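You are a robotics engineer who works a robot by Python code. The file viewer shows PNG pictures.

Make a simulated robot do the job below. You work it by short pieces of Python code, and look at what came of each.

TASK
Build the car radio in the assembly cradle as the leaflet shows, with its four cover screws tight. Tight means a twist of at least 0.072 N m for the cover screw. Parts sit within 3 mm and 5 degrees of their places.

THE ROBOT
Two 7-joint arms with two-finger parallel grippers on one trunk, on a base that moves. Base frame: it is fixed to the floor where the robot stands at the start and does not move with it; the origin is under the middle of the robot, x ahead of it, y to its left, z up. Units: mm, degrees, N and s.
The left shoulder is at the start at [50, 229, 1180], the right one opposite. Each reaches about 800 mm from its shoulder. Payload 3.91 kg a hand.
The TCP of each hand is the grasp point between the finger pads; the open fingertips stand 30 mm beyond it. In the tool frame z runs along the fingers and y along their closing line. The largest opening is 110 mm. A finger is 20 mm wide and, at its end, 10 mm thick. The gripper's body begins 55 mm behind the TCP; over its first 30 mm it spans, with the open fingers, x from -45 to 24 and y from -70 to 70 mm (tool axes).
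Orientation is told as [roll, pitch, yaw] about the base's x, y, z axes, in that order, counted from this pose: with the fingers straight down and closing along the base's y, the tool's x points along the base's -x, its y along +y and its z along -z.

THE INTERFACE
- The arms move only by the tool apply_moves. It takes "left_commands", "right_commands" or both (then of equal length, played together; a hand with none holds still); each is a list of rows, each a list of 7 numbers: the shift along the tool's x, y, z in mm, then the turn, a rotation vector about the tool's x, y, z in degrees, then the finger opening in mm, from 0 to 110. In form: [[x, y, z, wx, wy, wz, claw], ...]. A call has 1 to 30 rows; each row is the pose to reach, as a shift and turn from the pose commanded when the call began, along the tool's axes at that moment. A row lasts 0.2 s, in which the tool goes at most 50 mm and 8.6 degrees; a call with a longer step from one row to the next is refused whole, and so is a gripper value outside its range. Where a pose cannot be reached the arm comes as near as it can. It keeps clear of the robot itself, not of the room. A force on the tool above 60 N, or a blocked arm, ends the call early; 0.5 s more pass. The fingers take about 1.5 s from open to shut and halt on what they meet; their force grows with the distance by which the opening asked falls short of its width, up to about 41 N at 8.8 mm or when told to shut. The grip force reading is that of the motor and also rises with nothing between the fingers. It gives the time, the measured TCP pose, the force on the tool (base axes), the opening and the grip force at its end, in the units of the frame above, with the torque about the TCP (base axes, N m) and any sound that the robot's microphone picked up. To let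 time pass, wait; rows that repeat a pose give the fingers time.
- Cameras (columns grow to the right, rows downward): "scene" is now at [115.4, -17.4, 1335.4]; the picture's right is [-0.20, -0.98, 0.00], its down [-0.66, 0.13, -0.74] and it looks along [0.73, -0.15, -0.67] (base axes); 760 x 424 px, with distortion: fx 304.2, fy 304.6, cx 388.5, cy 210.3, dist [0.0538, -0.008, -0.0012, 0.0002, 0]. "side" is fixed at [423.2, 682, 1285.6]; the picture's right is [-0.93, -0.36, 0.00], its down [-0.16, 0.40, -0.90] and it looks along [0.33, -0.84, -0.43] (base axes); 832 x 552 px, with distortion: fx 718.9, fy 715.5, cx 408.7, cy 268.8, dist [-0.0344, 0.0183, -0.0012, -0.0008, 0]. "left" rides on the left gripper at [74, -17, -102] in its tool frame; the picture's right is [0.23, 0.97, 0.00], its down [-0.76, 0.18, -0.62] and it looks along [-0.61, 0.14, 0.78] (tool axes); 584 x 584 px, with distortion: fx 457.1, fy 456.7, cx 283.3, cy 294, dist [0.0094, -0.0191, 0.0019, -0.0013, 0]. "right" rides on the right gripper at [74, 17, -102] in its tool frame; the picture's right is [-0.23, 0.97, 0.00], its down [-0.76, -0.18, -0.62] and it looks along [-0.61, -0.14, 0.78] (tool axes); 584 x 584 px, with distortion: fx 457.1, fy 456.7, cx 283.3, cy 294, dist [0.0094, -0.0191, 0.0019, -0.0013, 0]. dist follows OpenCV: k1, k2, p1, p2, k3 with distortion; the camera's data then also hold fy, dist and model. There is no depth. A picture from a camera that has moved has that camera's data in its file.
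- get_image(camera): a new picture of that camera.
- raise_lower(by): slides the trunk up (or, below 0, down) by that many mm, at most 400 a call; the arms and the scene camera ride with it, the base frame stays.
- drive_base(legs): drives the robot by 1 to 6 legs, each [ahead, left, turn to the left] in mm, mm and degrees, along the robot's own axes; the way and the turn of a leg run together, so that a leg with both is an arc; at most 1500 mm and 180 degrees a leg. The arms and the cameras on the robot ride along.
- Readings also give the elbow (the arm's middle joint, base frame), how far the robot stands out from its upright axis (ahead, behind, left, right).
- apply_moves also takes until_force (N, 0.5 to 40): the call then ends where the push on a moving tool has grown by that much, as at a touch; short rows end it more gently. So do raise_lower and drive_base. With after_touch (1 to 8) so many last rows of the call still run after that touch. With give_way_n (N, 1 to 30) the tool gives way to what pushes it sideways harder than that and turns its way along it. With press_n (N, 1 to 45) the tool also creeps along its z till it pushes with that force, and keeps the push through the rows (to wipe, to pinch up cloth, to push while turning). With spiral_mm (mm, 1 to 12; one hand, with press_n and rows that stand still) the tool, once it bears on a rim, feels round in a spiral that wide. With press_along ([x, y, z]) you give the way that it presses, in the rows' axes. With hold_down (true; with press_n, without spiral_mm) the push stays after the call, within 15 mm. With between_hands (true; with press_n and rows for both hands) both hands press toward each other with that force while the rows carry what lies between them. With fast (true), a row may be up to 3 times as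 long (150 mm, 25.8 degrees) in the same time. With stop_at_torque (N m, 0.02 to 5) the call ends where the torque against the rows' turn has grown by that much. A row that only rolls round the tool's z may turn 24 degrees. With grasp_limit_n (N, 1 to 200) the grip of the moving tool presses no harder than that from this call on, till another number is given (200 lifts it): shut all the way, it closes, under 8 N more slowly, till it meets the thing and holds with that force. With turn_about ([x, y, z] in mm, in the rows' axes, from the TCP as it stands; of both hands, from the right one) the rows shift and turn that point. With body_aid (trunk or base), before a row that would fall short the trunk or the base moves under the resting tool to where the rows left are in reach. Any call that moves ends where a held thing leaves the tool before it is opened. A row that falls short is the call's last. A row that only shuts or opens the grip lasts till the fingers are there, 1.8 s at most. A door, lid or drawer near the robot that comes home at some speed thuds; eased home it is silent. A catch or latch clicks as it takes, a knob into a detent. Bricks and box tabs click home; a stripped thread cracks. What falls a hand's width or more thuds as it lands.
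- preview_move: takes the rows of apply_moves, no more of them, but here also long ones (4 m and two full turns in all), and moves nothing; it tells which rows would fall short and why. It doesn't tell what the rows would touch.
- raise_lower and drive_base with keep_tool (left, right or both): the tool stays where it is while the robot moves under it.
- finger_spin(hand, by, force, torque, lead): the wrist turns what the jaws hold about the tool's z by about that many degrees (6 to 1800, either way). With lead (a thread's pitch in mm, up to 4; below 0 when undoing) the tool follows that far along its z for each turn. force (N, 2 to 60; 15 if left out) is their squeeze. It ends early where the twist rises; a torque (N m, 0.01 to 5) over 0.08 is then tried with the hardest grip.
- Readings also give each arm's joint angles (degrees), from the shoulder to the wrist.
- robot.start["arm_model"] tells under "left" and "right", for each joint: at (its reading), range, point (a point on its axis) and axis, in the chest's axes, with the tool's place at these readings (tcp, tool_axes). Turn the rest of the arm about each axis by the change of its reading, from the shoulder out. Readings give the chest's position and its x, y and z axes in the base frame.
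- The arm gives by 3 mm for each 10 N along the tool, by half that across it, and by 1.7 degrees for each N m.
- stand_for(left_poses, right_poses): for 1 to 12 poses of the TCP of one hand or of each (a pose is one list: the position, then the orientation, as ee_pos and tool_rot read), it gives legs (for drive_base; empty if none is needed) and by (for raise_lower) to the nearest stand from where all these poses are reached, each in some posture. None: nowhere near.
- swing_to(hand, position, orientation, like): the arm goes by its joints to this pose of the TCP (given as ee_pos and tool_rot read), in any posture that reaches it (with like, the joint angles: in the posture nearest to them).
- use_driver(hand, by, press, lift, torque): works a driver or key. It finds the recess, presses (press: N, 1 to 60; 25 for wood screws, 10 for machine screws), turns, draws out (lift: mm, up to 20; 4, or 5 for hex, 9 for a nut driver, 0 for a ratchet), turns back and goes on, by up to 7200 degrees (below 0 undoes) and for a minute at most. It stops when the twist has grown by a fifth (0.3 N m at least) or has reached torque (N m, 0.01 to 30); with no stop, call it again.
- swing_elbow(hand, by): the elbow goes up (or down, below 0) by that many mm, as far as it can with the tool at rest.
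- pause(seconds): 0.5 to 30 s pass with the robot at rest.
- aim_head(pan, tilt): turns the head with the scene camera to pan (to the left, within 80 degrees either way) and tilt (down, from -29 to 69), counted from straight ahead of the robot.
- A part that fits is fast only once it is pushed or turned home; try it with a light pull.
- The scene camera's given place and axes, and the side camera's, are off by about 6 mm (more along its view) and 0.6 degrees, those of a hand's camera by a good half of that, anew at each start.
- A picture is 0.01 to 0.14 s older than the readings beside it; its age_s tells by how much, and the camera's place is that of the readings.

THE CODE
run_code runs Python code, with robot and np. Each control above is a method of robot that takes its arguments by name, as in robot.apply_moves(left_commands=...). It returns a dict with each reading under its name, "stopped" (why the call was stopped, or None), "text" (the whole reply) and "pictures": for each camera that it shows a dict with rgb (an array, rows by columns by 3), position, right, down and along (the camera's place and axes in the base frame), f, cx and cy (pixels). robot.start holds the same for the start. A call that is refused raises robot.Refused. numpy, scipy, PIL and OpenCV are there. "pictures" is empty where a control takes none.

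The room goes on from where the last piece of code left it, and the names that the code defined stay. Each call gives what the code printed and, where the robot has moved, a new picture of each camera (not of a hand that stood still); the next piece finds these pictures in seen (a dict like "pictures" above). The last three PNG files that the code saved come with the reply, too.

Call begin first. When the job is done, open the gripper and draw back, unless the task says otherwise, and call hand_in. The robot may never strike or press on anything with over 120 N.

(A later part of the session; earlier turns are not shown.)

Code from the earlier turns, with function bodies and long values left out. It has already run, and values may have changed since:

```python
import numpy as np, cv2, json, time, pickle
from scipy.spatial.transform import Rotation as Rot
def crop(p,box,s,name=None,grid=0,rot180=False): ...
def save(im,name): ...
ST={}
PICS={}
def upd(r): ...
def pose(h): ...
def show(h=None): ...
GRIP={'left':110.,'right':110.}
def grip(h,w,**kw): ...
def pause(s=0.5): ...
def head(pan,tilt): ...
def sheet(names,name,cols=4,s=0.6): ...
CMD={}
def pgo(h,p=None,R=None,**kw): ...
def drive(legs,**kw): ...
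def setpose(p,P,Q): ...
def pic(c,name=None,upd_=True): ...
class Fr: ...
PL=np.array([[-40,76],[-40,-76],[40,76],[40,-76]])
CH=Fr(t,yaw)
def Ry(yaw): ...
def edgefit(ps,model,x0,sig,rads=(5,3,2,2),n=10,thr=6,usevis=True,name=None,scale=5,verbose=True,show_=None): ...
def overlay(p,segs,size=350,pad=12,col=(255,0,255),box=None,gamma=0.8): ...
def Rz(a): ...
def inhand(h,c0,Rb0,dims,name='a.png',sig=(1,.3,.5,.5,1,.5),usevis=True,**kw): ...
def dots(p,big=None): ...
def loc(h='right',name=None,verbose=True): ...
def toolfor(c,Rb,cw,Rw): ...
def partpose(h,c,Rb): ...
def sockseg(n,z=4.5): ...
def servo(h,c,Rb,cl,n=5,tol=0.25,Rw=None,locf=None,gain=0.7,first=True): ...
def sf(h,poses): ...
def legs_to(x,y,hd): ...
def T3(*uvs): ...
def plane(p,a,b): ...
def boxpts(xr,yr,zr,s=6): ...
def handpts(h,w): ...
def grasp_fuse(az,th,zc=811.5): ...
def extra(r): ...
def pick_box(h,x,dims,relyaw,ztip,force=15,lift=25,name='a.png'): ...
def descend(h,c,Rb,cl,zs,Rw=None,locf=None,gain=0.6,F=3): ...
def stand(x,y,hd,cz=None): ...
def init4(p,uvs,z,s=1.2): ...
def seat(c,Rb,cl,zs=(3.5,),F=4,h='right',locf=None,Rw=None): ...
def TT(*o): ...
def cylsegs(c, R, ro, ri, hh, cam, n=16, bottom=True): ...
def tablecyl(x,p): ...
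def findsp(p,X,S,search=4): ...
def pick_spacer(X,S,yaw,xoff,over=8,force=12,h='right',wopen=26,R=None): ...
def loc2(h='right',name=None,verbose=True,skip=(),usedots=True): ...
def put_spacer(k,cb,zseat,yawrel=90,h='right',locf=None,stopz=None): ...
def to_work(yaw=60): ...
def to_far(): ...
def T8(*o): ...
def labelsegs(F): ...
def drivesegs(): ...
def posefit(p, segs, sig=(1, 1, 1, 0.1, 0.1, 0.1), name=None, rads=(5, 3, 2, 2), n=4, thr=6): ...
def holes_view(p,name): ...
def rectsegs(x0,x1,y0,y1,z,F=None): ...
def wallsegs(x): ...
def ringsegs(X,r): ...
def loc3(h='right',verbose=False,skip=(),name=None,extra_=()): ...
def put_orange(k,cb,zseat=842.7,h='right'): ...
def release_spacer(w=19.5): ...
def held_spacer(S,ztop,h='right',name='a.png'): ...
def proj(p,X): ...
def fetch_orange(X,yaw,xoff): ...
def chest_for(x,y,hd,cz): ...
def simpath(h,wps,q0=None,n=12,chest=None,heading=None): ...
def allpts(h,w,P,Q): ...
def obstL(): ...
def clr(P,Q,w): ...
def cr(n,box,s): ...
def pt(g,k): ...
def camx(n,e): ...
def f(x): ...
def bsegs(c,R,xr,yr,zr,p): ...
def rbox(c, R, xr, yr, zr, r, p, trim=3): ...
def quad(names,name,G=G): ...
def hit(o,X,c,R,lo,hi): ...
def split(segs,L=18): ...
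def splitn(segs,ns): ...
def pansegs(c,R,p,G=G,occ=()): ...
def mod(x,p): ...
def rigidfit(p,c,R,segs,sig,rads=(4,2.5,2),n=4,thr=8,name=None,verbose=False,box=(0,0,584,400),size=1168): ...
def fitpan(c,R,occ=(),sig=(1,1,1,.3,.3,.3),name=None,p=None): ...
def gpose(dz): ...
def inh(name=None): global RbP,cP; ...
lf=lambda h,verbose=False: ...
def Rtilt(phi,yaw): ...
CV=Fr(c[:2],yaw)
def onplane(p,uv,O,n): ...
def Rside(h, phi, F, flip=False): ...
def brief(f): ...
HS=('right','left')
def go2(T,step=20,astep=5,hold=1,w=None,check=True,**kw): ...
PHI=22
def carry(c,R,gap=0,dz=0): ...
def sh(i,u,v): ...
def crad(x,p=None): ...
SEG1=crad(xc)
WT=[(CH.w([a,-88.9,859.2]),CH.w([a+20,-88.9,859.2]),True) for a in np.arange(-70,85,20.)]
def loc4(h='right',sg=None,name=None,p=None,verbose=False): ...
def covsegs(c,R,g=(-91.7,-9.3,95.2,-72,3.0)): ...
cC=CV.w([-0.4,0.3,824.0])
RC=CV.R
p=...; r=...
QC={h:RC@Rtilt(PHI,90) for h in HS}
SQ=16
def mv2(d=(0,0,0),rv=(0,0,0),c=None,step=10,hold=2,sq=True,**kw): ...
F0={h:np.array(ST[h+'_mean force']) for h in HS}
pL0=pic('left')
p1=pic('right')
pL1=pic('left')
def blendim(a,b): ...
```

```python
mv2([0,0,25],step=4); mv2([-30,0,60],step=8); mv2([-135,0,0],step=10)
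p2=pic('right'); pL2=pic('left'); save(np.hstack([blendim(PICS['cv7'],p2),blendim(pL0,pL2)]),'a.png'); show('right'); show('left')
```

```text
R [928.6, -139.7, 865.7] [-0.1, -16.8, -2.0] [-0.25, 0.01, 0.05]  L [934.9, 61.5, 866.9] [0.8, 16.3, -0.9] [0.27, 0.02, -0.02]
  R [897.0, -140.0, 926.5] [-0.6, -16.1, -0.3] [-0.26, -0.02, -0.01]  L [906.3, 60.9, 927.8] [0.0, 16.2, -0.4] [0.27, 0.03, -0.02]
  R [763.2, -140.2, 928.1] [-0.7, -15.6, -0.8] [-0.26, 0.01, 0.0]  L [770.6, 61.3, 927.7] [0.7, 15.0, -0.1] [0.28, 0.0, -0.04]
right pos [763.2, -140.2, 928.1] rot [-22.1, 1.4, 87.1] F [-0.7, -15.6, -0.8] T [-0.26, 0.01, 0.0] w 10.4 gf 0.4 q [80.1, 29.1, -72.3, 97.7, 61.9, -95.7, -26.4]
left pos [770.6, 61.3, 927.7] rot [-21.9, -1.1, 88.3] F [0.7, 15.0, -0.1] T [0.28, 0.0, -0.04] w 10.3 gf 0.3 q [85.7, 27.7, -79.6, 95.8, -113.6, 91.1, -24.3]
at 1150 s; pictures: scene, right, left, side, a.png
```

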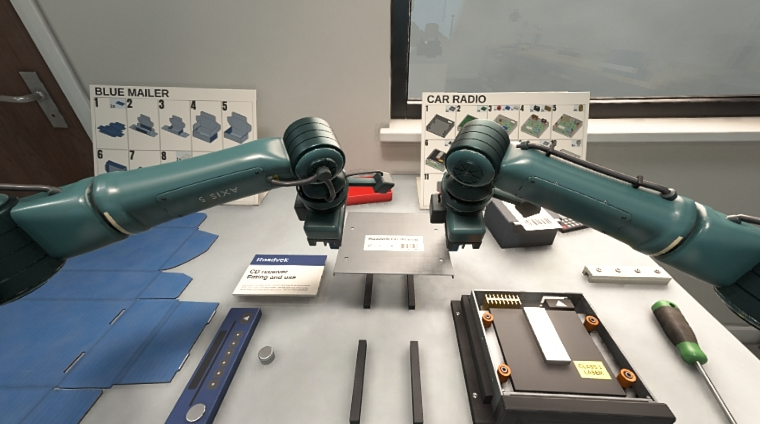

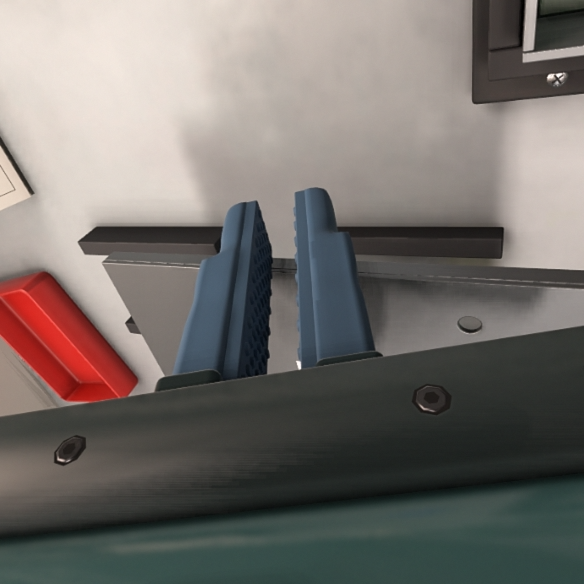

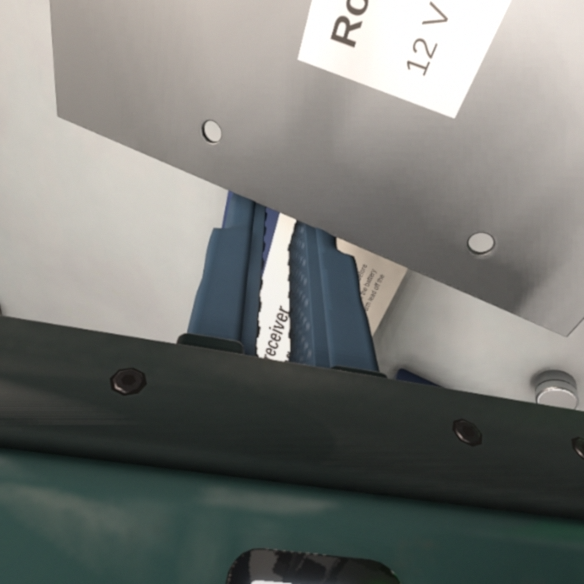

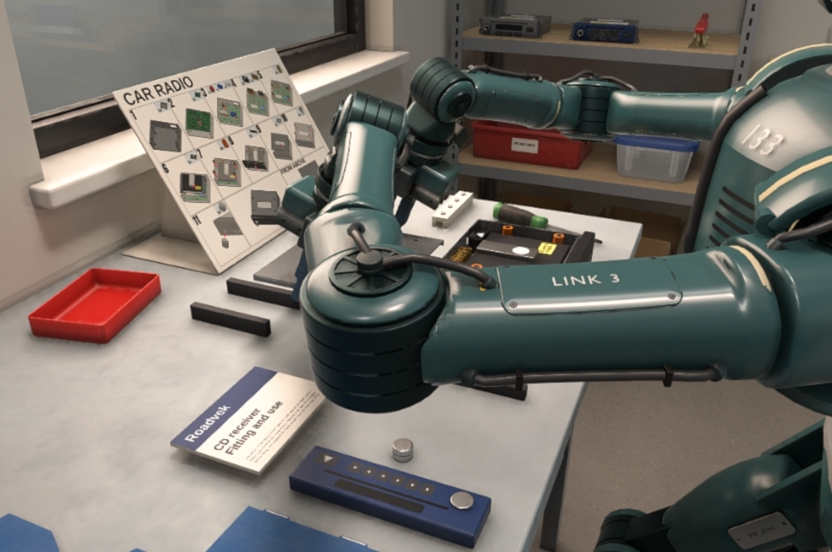

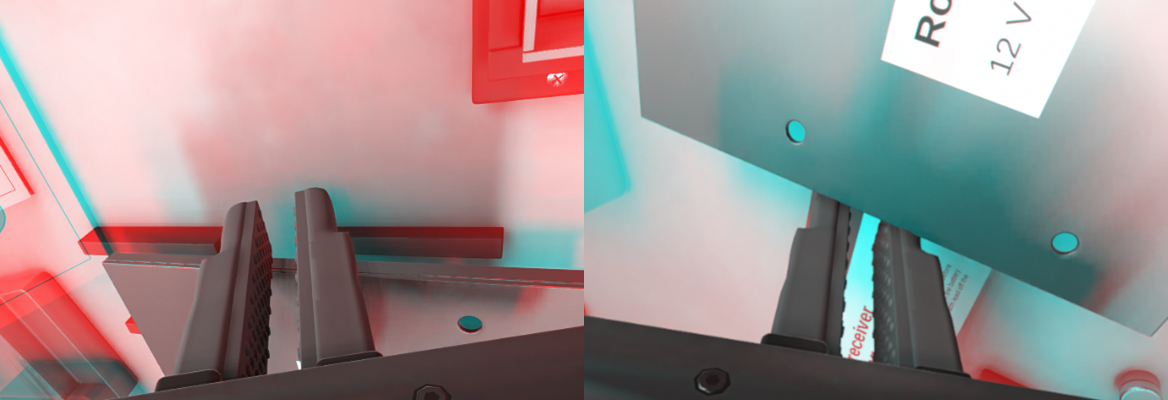

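```python
b=ST['robot x, y, heading']; h0=b[2]
L=legs_to(b[0]-147,b[1]-212,h0); print(L)
drive(L[:1]); head(0,42)
dh=ST['robot x, y, heading'][2]-h0
for h in HS: QC[h]=Rz(dh)@QC[h]
print(ST['robot x, y, heading']); show('right'); show('left')
p2=pic('right'); pL2=pic('left'); save(np.hstack([blendim(PICS['cv7'],p2),blendim(pL0,pL2)]),'a.png')
```

```text
[[-140.26838344919935, -216.51277238201996, 0.0], [0.0, 0.0, 0.0]]
[93.0, -223.5, -1.8]
right pos [618.3, -351.1, 928.1] rot [-22.1, 1.5, 87.1] F [-0.1, -16.3, -0.9] T [-0.24, 0.02, 0.04] w 10.4 gf 0.1 q [80.0, 29.0, -72.3, 97.6, 61.9, -95.8, -26.4]
left pos [625.9, -149.4, 928.6] rot [-21.9, -1.2, 88.4] F [0.3, 17.1, -1.4] T [0.22, -0.02, -0.01] w 10.3 gf 0.1 q [85.7, 27.7, -79.6, 95.8, -113.6, 91.1, -24.3]
at 1160 s; pictures: scene, right, left, side, a.png
```

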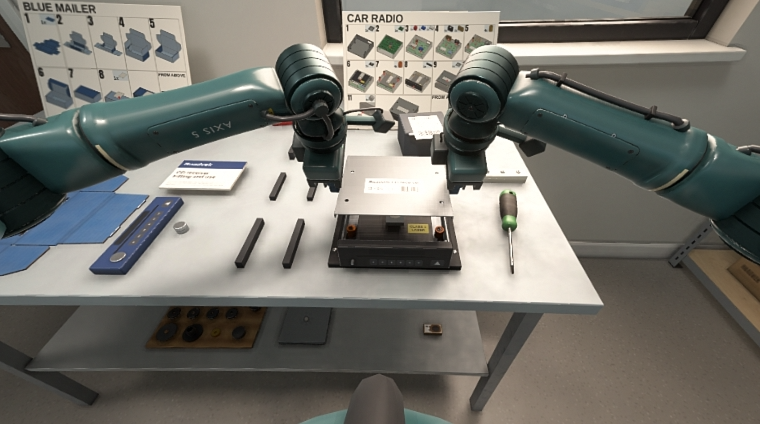

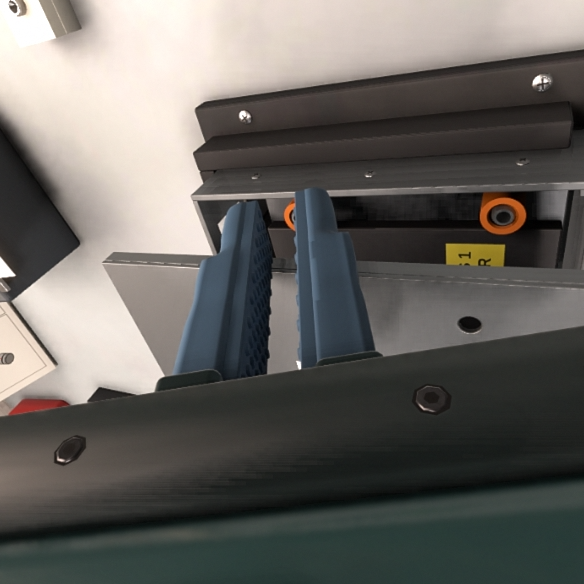

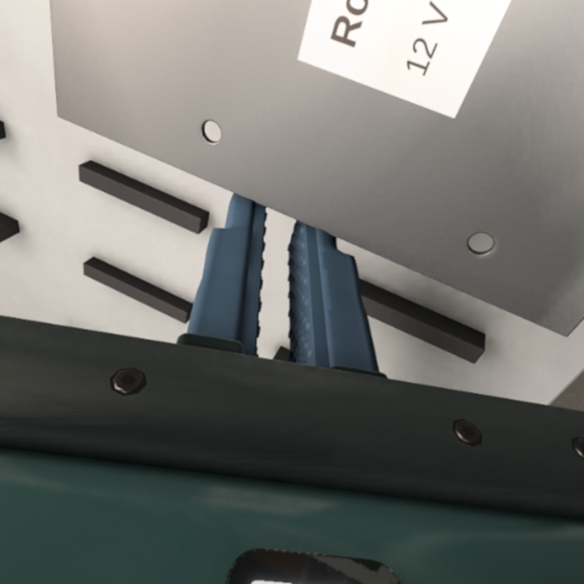

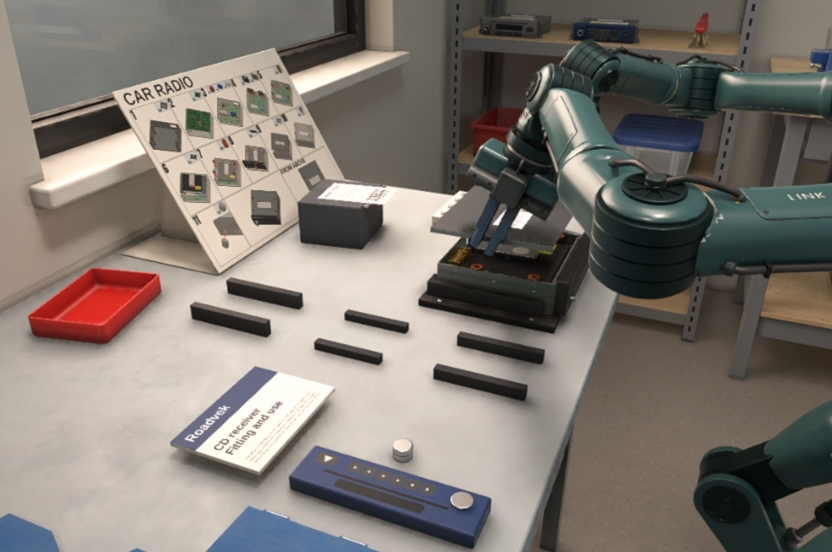

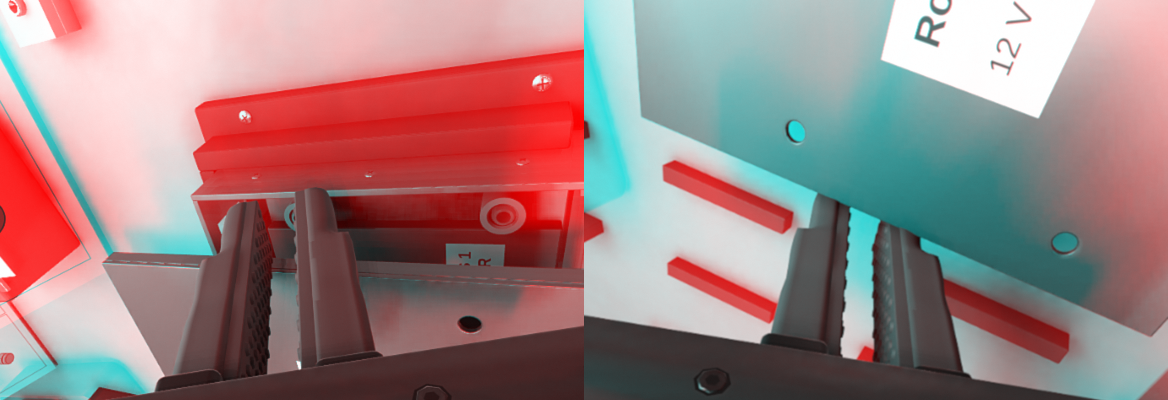

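```python
c0=CV.w([0,0,824.2])
ps=[PICS[n] for n in['cv5','cv6','cv2','cv1']]
for i,p in enumerate(ps): p['idx']=i
def modc(x,p):
    e=x[5+3*p['idx']:8+3*p['idx']]; S=covsegs(c0+e,CV.R,x[:5])
    if p['idx']!=1: S=[s for i,s in enumerate(S) if not(i<16 and i%2==0)]
    return S
xg=edgefit(ps,modc,np.r_[-91.7,-8.7,95.2,-72,3.0,np.zeros(12)],np.r_[.4,1,.4,.4,.3,[.7]*12],rads=(4,2.5,2),n=4,thr=8)
GC=xg[:5]
for n in['cv6','cv7']:
    p=PICS[n]; c,R=rigidfit(p,cC,RC,covsegs(cC,RC,GC),(1,1,.6,.1,.15,.2),rads=(6,3,2),verbose=True,name='a.png')
cV=p['R'].T@(c-p['tcp']); RbV=p['R'].T@R
print('flange face in tool',[(cV+RbV@np.array([x,GC[0],z])).round(2) for x,z in((5,0),(5,-8),(25,0),(25,-8))])
save(crop(PICS['cv7'],(400,250,500,340),8),'b.png')
```

```text
fit [-91.12  -7.91  94.68 -72.16   3.24  -1.05   0.07   0.27  -0.85  -0.18  -0.07  -0.49  -0.01   0.13  -0.57  -0.42  -0.91] n 420 med px 0.23
fit [-0.33 -0.51  0.07 -0.    0.01 -0.07] n 88 med px 0.21
fit [ 1.37 -0.14  0.7  -0.    0.01 -0.06] n 93 med px 0.23
flange face in tool [array([-10.14,   7.35,  11.79]), array([-10.32,  10.36,  19.2 ]), array([-10.36, -11.18,  19.32]), array([-10.55,  -8.17,  26.73])]
at 1160 s; pictures: a.png, b.png
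```

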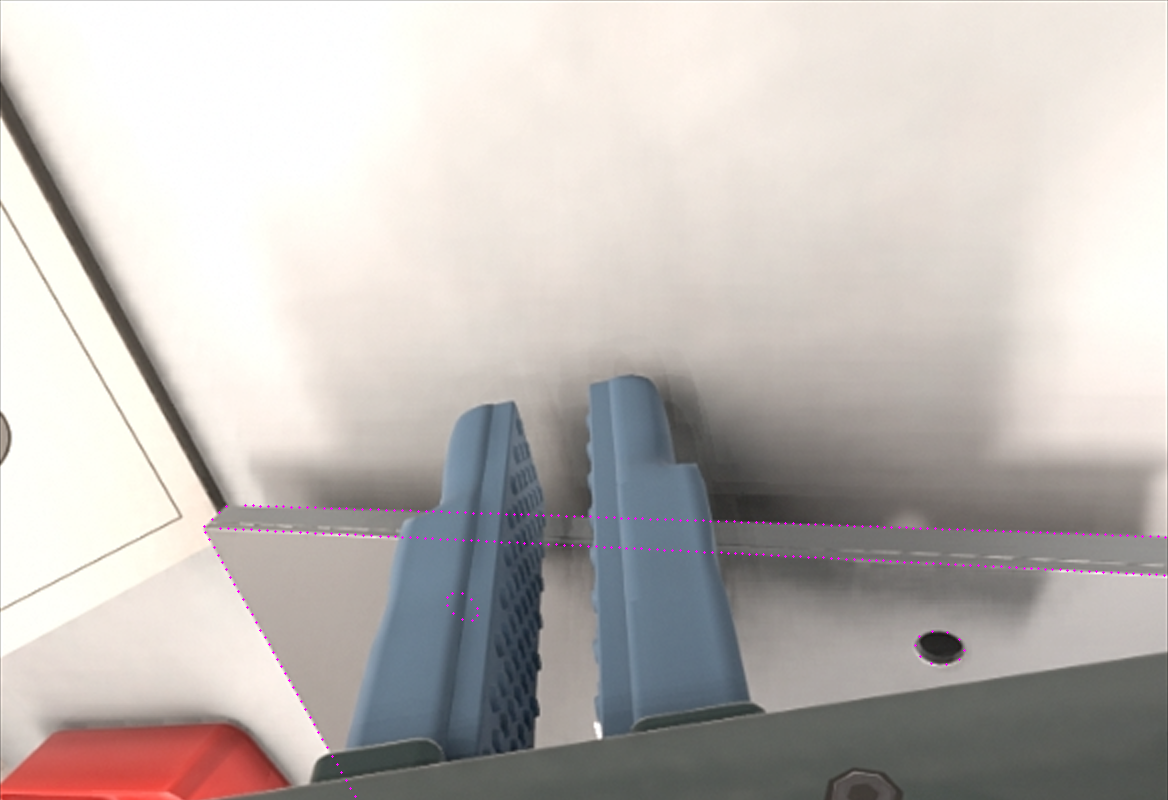

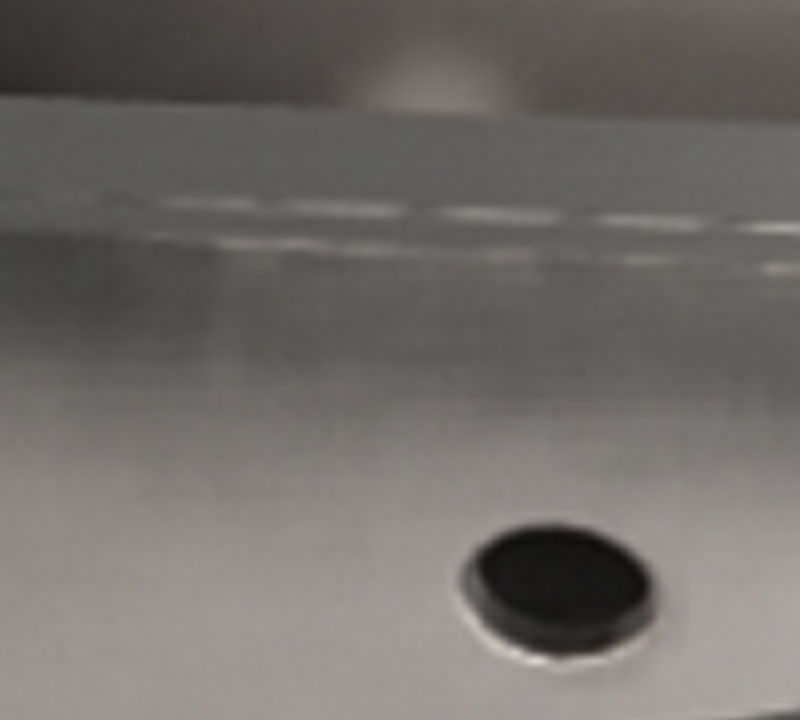

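```python
def covpose(name=None,wall=True):
    global cV,RbV
    q=loc4('right',SEG1+(WT if wall else [])); t=setpose(q,np.zeros(3),np.eye(3))
    c,R=rigidfit(t,cV,RbV,covsegs(cV,RbV,GC),(.4,.15,.4,.15,.3,.3),rads=(4,2.5,2))
    cw=q['tcp']+q['R']@c; Rw=q['R']@R; e=CH.l(cw)-[0,0,861.2]; a=Rot.from_matrix(CH.R.T@Rw).as_euler('xyz',degrees=True)
    print('cover',e.round(2),a.round(2),'slip',(RbV.T@(c-cV)).round(2),Rot.from_matrix(RbV.T@R).as_rotvec(degrees=True).round(2),'L-R',(CH.l(ST['left_ee_pos'])-CH.l(ST['right_ee_pos'])).round(1))
    if name: save(overlay(q,SEG1+WT+covsegs(cw,Rw,GC),size=1168,box=(0,0,584,400)),name)
    return e,a,cw,q
def covstep(t,g=0.8,F=3,step=3,**kw):
    e,a,cw,q=COV; d=np.array(t,float)-e; d[:2]*=g; rv=-a*np.where(np.abs(a)>[.15,.15,.08],g,0)
    return mv2(CH.R@d,CH.R@rv,c=cw,step=step,until_force=F,**kw) if F else mv2(CH.R@d,CH.R@rv,c=cw,step=step,**kw)
COV=covpose('a.png')
covstep([2.5,0,25],g=1,F=0,step=5); COV=covpose()
covstep([2.0,0,14],F=0); COV=covpose('a.png')
```

```text
cover [ 6.27  2.63 53.1 ] [ 0.01  0.23 -0.09] slip [ 0.26 -0.02  0.11] [ 0.05  0.15 -0.16] L-R [ -0.3 201.8   0.5]
  R [614.3, -353.1, 898.7] [0.0, -16.6, -1.2] [-0.24, 0.06, 0.04]  L [623.3, -151.2, 900.9] [0.5, 17.2, -1.0] [0.26, -0.02, -0.04]
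cover [ 2.45 -0.1  24.63] [ 0.06 -0.16  0.11] slip [-0.05 -0.    0.06] [0.08 0.1  0.01] L-R [  1.1 202.1   2.2]
  R [614.4, -352.7, 889.2] [-0.8, -15.5, -0.6] [-0.25, -0.02, 0.02]  L [623.2, -151.6, 889.1] [0.5, 15.4, -1.2] [0.26, -0.02, -0.04]
cover [ 2.31 -0.89 15.06] [ 0.51  0.28 -0.02] slip [0.14 0.   0.07] [ 0.05  0.16 -0.08] L-R [  0.9 201.3  -0.1]
at 1164 s; pictures: scene, right, left, side, a.png
```

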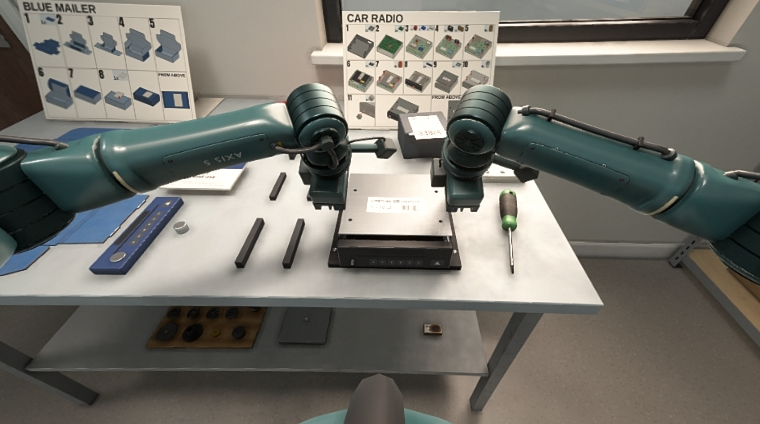

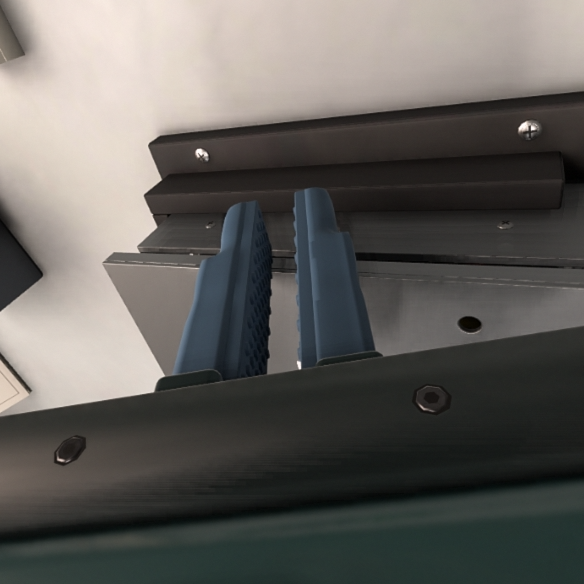

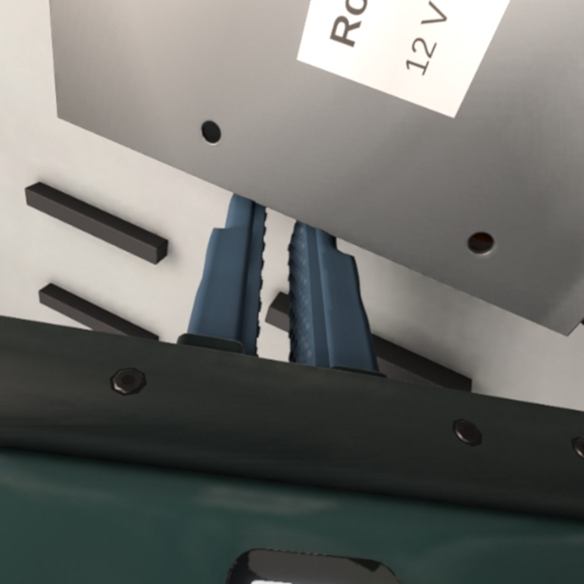

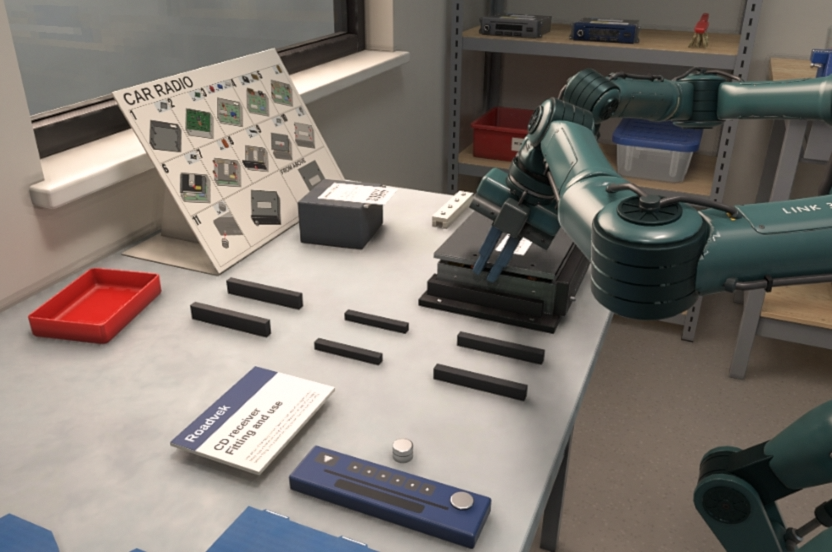

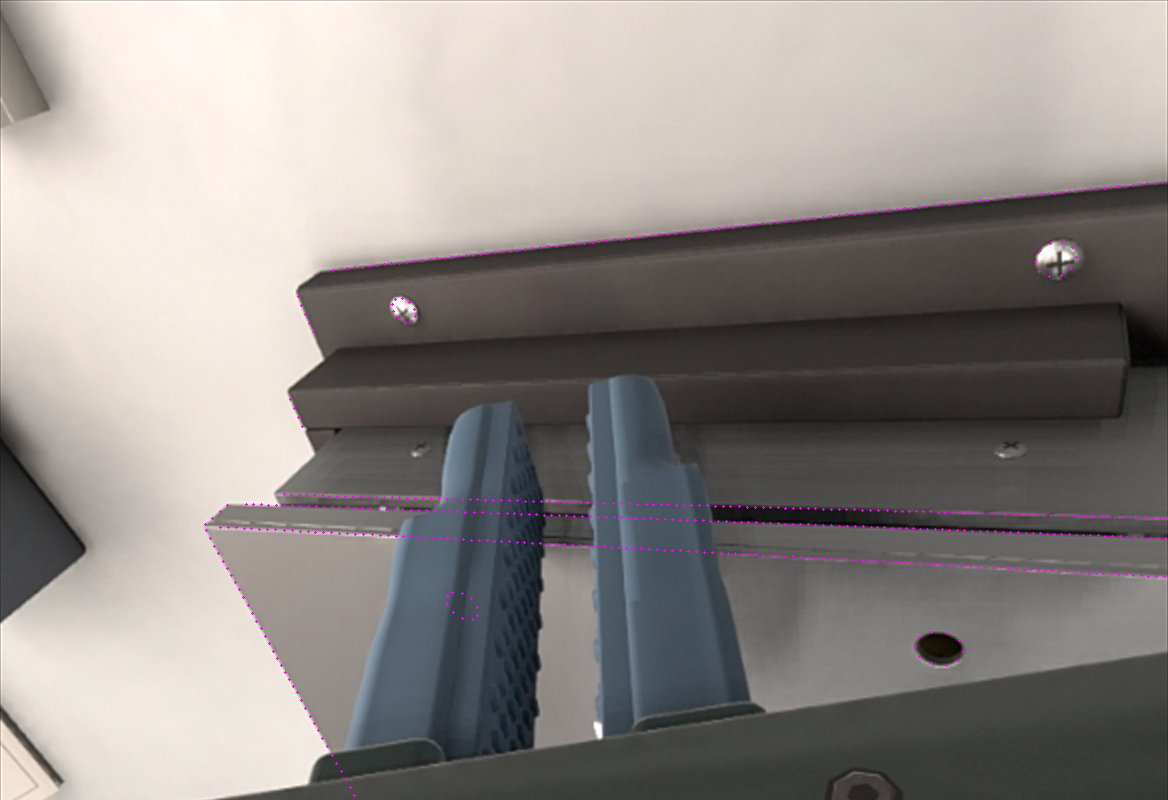

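```python
def covstep(t,g=0.7,F=3,step=1.5,**kw):
    e,a,cw,q=COV; d=np.array(t,float)-e; d[:2]*=g; rv=-a*np.where(np.abs(a)>[.4,.35,.1],g*.8,0)
    if F: kw['until_force']=F
    return mv2(CH.R@d,CH.R@rv,c=cw,step=step,sq=False,**kw)
covstep([2,0,10.5]); COV=covpose()
for i in range(3):
    covstep([2,0,8.5]); COV=covpose(wall=False)
    if abs(COV[0][1])<0.3 and abs(COV[1][2])<0.15: break
r=covstep([2,0,3.5],step=1); COV=covpose('a.png',wall=False); print(r['stopped'])
```

```text
R [614.4, -352.0, 886.0] [0.1, -15.5, -0.6] [-0.21, 0.03, 0.04]  L [622.0, -150.0, 885.3] [-0.6, 16.2, -1.0] [0.22, -0.03, -0.06]
cover [ 2.03  0.16 11.48] [ 0.48  0.32 -0.09] slip [ 0.22 -0.02 -0.12] [-0.03  0.26 -0.14] L-R [ -0.3 202.1  -0.7]
  R [613.4, -352.4, 881.5] [0.1, -15.2, -0.6] [-0.26, 0.02, 0.01]  L [622.3, -150.6, 879.1] [0.5, 15.2, -0.4] [0.22, -0.03, -0.03]
cover [2.23 0.42 6.14] [-0.48  0.34 -0.08] slip [ 0.22 -0.01  0.13] [ 0.07  0.22 -0.15] L-R [  1.  202.   -2.4]
  R [614.0, -353.2, 884.0] [-1.1, -16.2, 0.0] [-0.29, 0.01, 0.07]  L [622.5, -150.2, 883.0] [-0.8, 15.9, -1.5] [0.25, 0.04, -0.02]
cover [2.29 0.27 9.75] [-0.12  0.44  0.07] slip [-0.02  0.02 -0.22] [-0.01  0.2  -0.  ] L-R [  0.6 203.2  -1. ]
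  R [615.9, -352.3, 877.9] [-1.6, -15.0, -0.8] [-0.22, 0.01, 0.04]  L [622.6, -152.6, 878.1] [1.7, 14.8, -0.7] [0.22, -0.02, -0.02]
cover [ 2.46 -0.37  2.94] [-0.17  0.31  0.03] slip [-0.07  0.01 -0.06] [0.01 0.48 0.03] L-R [ -1.1 199.8   0.2]
None
at 1169 s; pictures: scene, right, left, side, a.png
```

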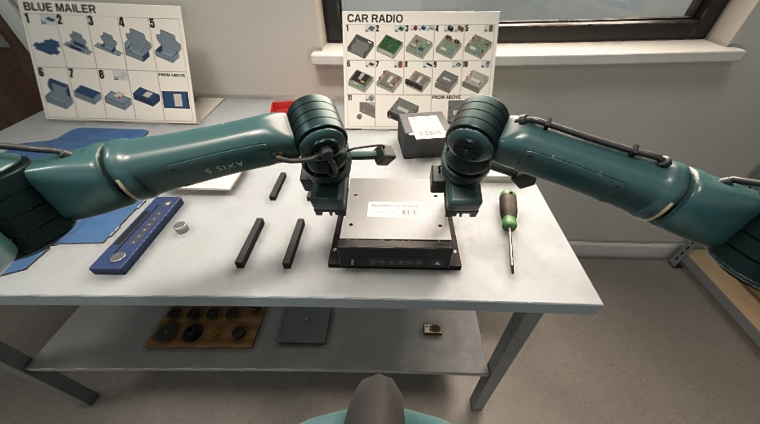

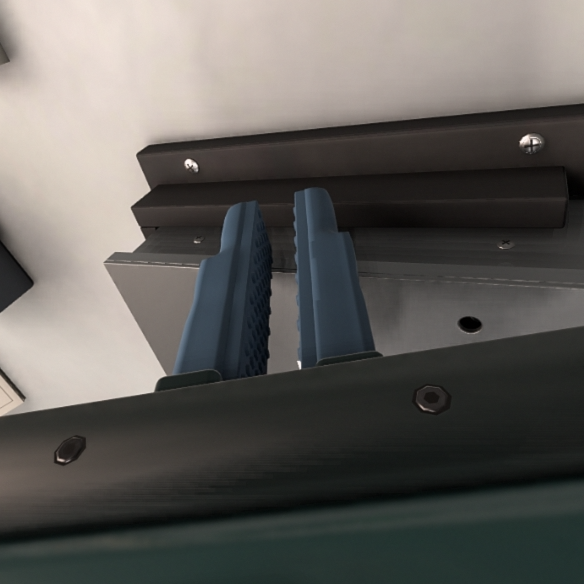

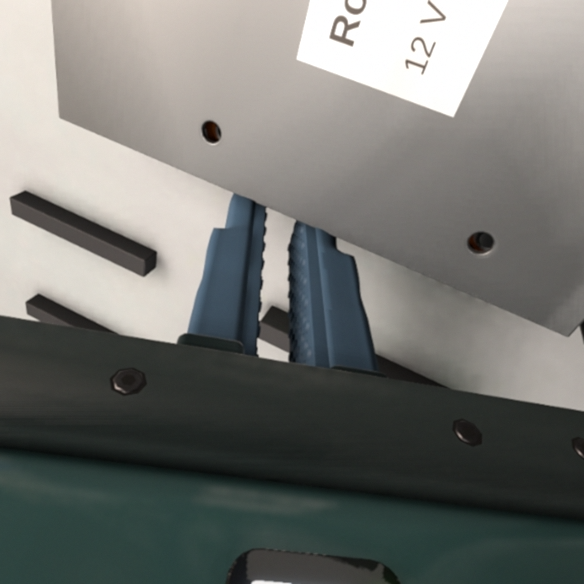

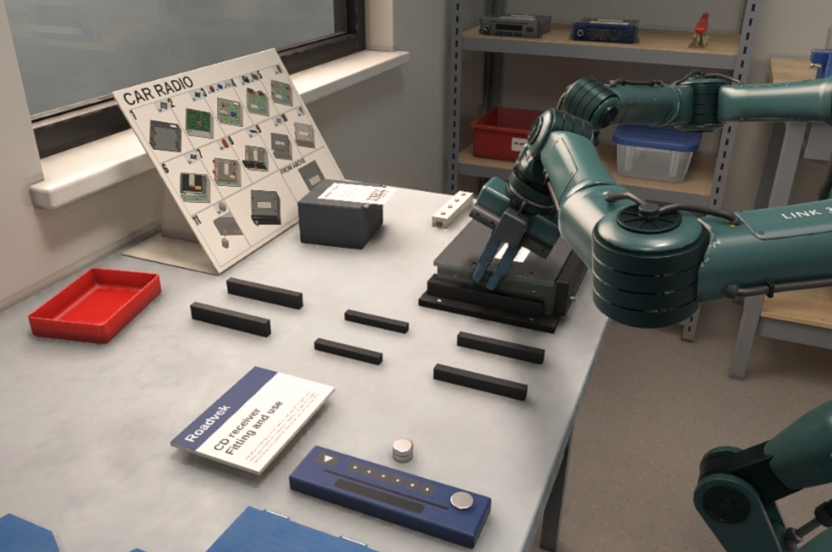

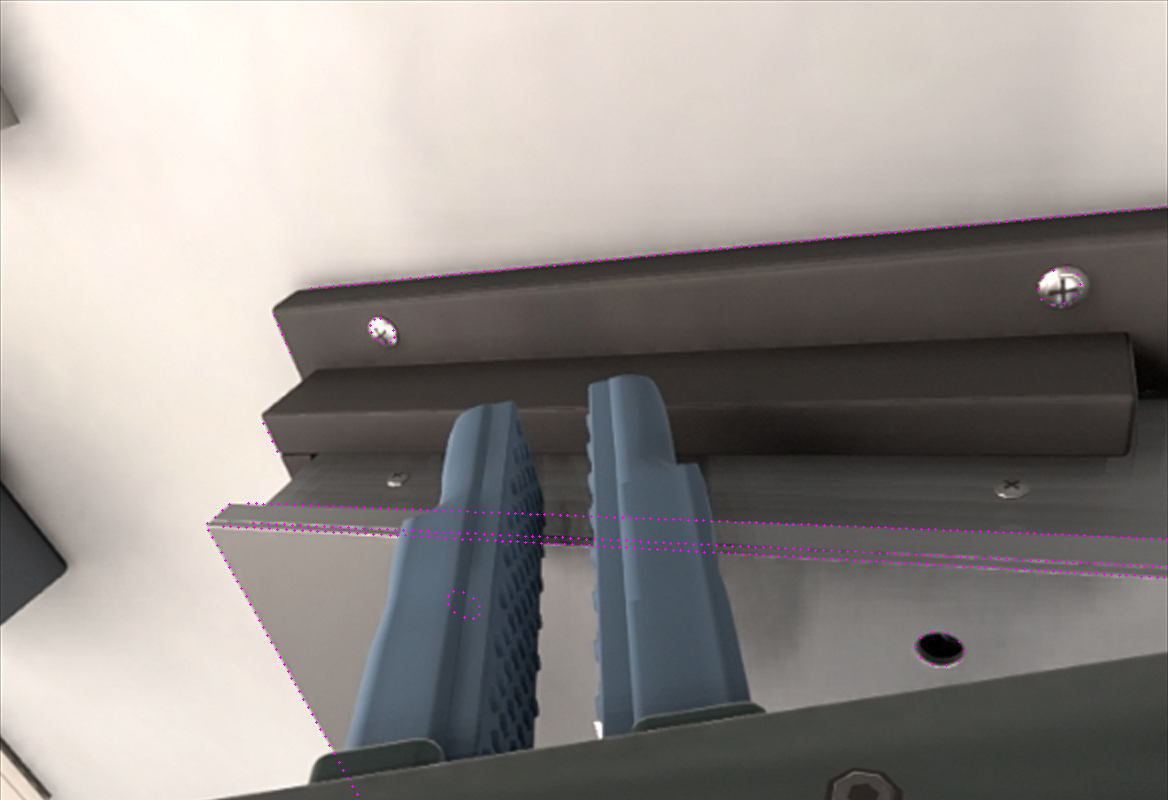

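```python
r=mv2(CH.R@[-2.2,0.2,-0.8],step=0.5,sq=False,until_force=3); COV=covpose(wall=False)
e=COV[0]
r=mv2(CH.R@[-np.clip(e[0],-1,1)*0.7,0,-6],step=0.6,sq=False,until_force=5); print(r['stopped']); COV=covpose('a.png',wall=False)
pL=pic('left'); save(np.hstack([np.array(crop(pL,(190,110,235,155),10)),np.array(crop(pL,(460,220,505,265),10)),np.array(crop(COV[3],(448,302,493,347),10))]),'b.png')
```

```text
R [612.1, -352.7, 877.6] [0.2, -16.6, -0.5] [-0.25, 0.01, 0.03]  L [619.4, -150.3, 874.8] [1.4, 16.1, -0.3] [0.23, -0.02, -0.05]
cover [ 0.27 -0.29  2.29] [-0.22  0.35 -0.05] slip [-0.05  0.03 -0.24] [-0.05  0.48  0.03] L-R [ -0.6 202.5  -2.8]
  >> stopped in row 8 (left hand): force stop
  R [612.4, -353.2, 873.3] [-0.5, -1.4, -1.2] [0.03, 0.03, 0.02]  L [619.0, -149.9, 874.3] [0.5, 0.9, 0.8] [-0.02, -0.05, -0.01]
stopped in row 8 (left hand): the force on the tool changed by as much as was asked; the commanded pose now lies on the row's line, as far along as the tool got
cover [-0.5  -0.24  0.13] [-0.08 -0.02 -0.08] slip [0.15 0.09 0.22] [ 0.01  0.24 -0.09] L-R [ -1.3 203.4   1. ]
at 1173 s; pictures: scene, right, side, a.png, b.png
```

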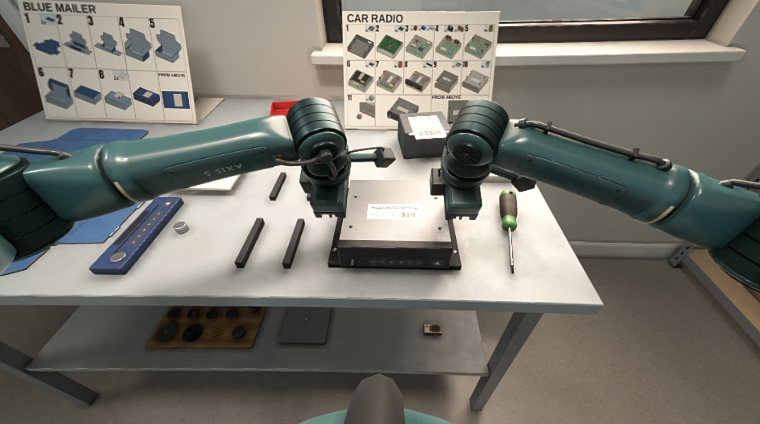

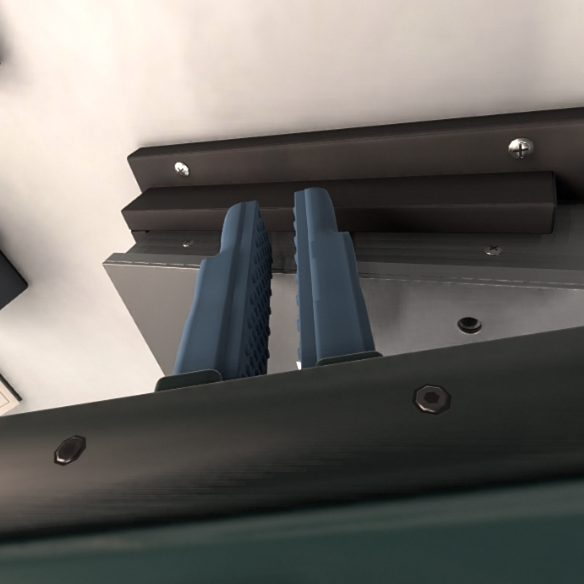

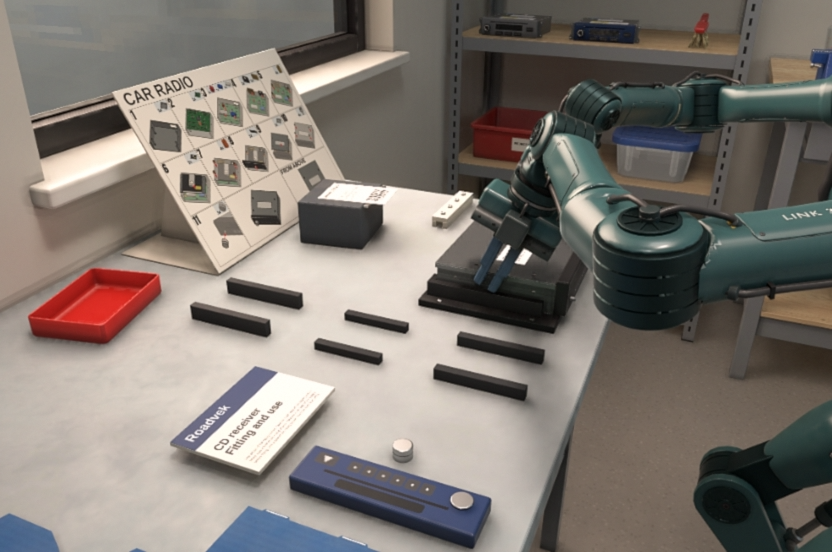

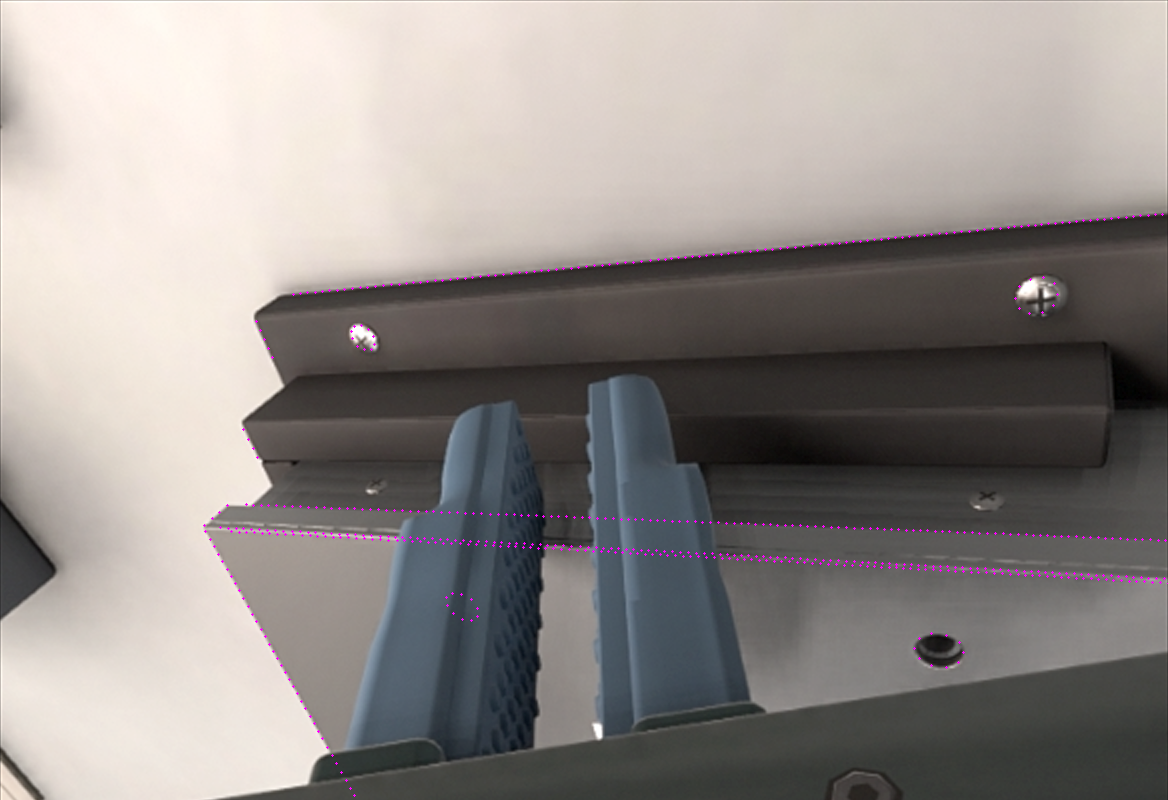

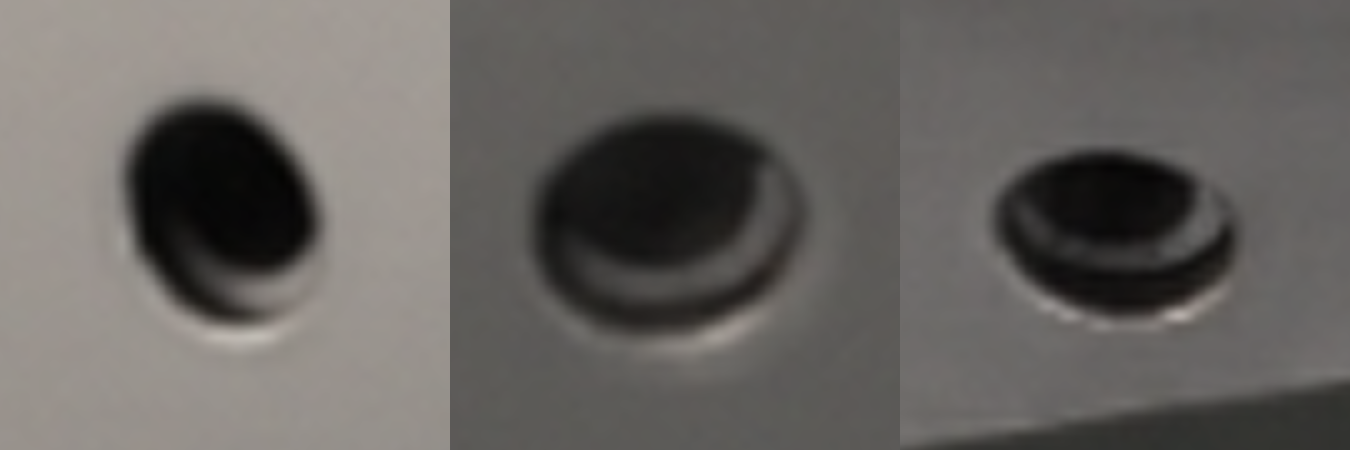

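```python
CMD.clear()
T={h:(pose(h)[0]+CH.R@[0,sg*10,0],QC[h]) for h,sg in(('right',-1),('left',1))}
go2(T,step=2.5); go2({h:(T[h][0]+[0,0,70],T[h][1]) for h in HS},step=15)
pgo('left',[500,130,1000],Ry(80),w=60)
grip('right',100)
for k,P,R in(('top0',[0,-35,935],Ry(88)),('top1',[0,85,935],Ry(88))):
    pgo('right',CH.w(P),R,hold=2); pause(.5); pic('right',k)
ims=[]
for k,n in((0,'top1'),(1,'top0'),(2,'top1'),(3,'top0')):
    ims.append(np.array(CH.view(PICS[n],860.2,(PL[k][0]-7,PL[k][0]+7),(PL[k][1]-7,PL[k][1]+7),25,grid=0)))
save(np.hstack(ims),'a.png'); sheet(['top0','top1'],'b.png',cols=2,s=1.2)
```

```text
at 1184 s; pictures: scene, right, left, side, a.png, b.png
```

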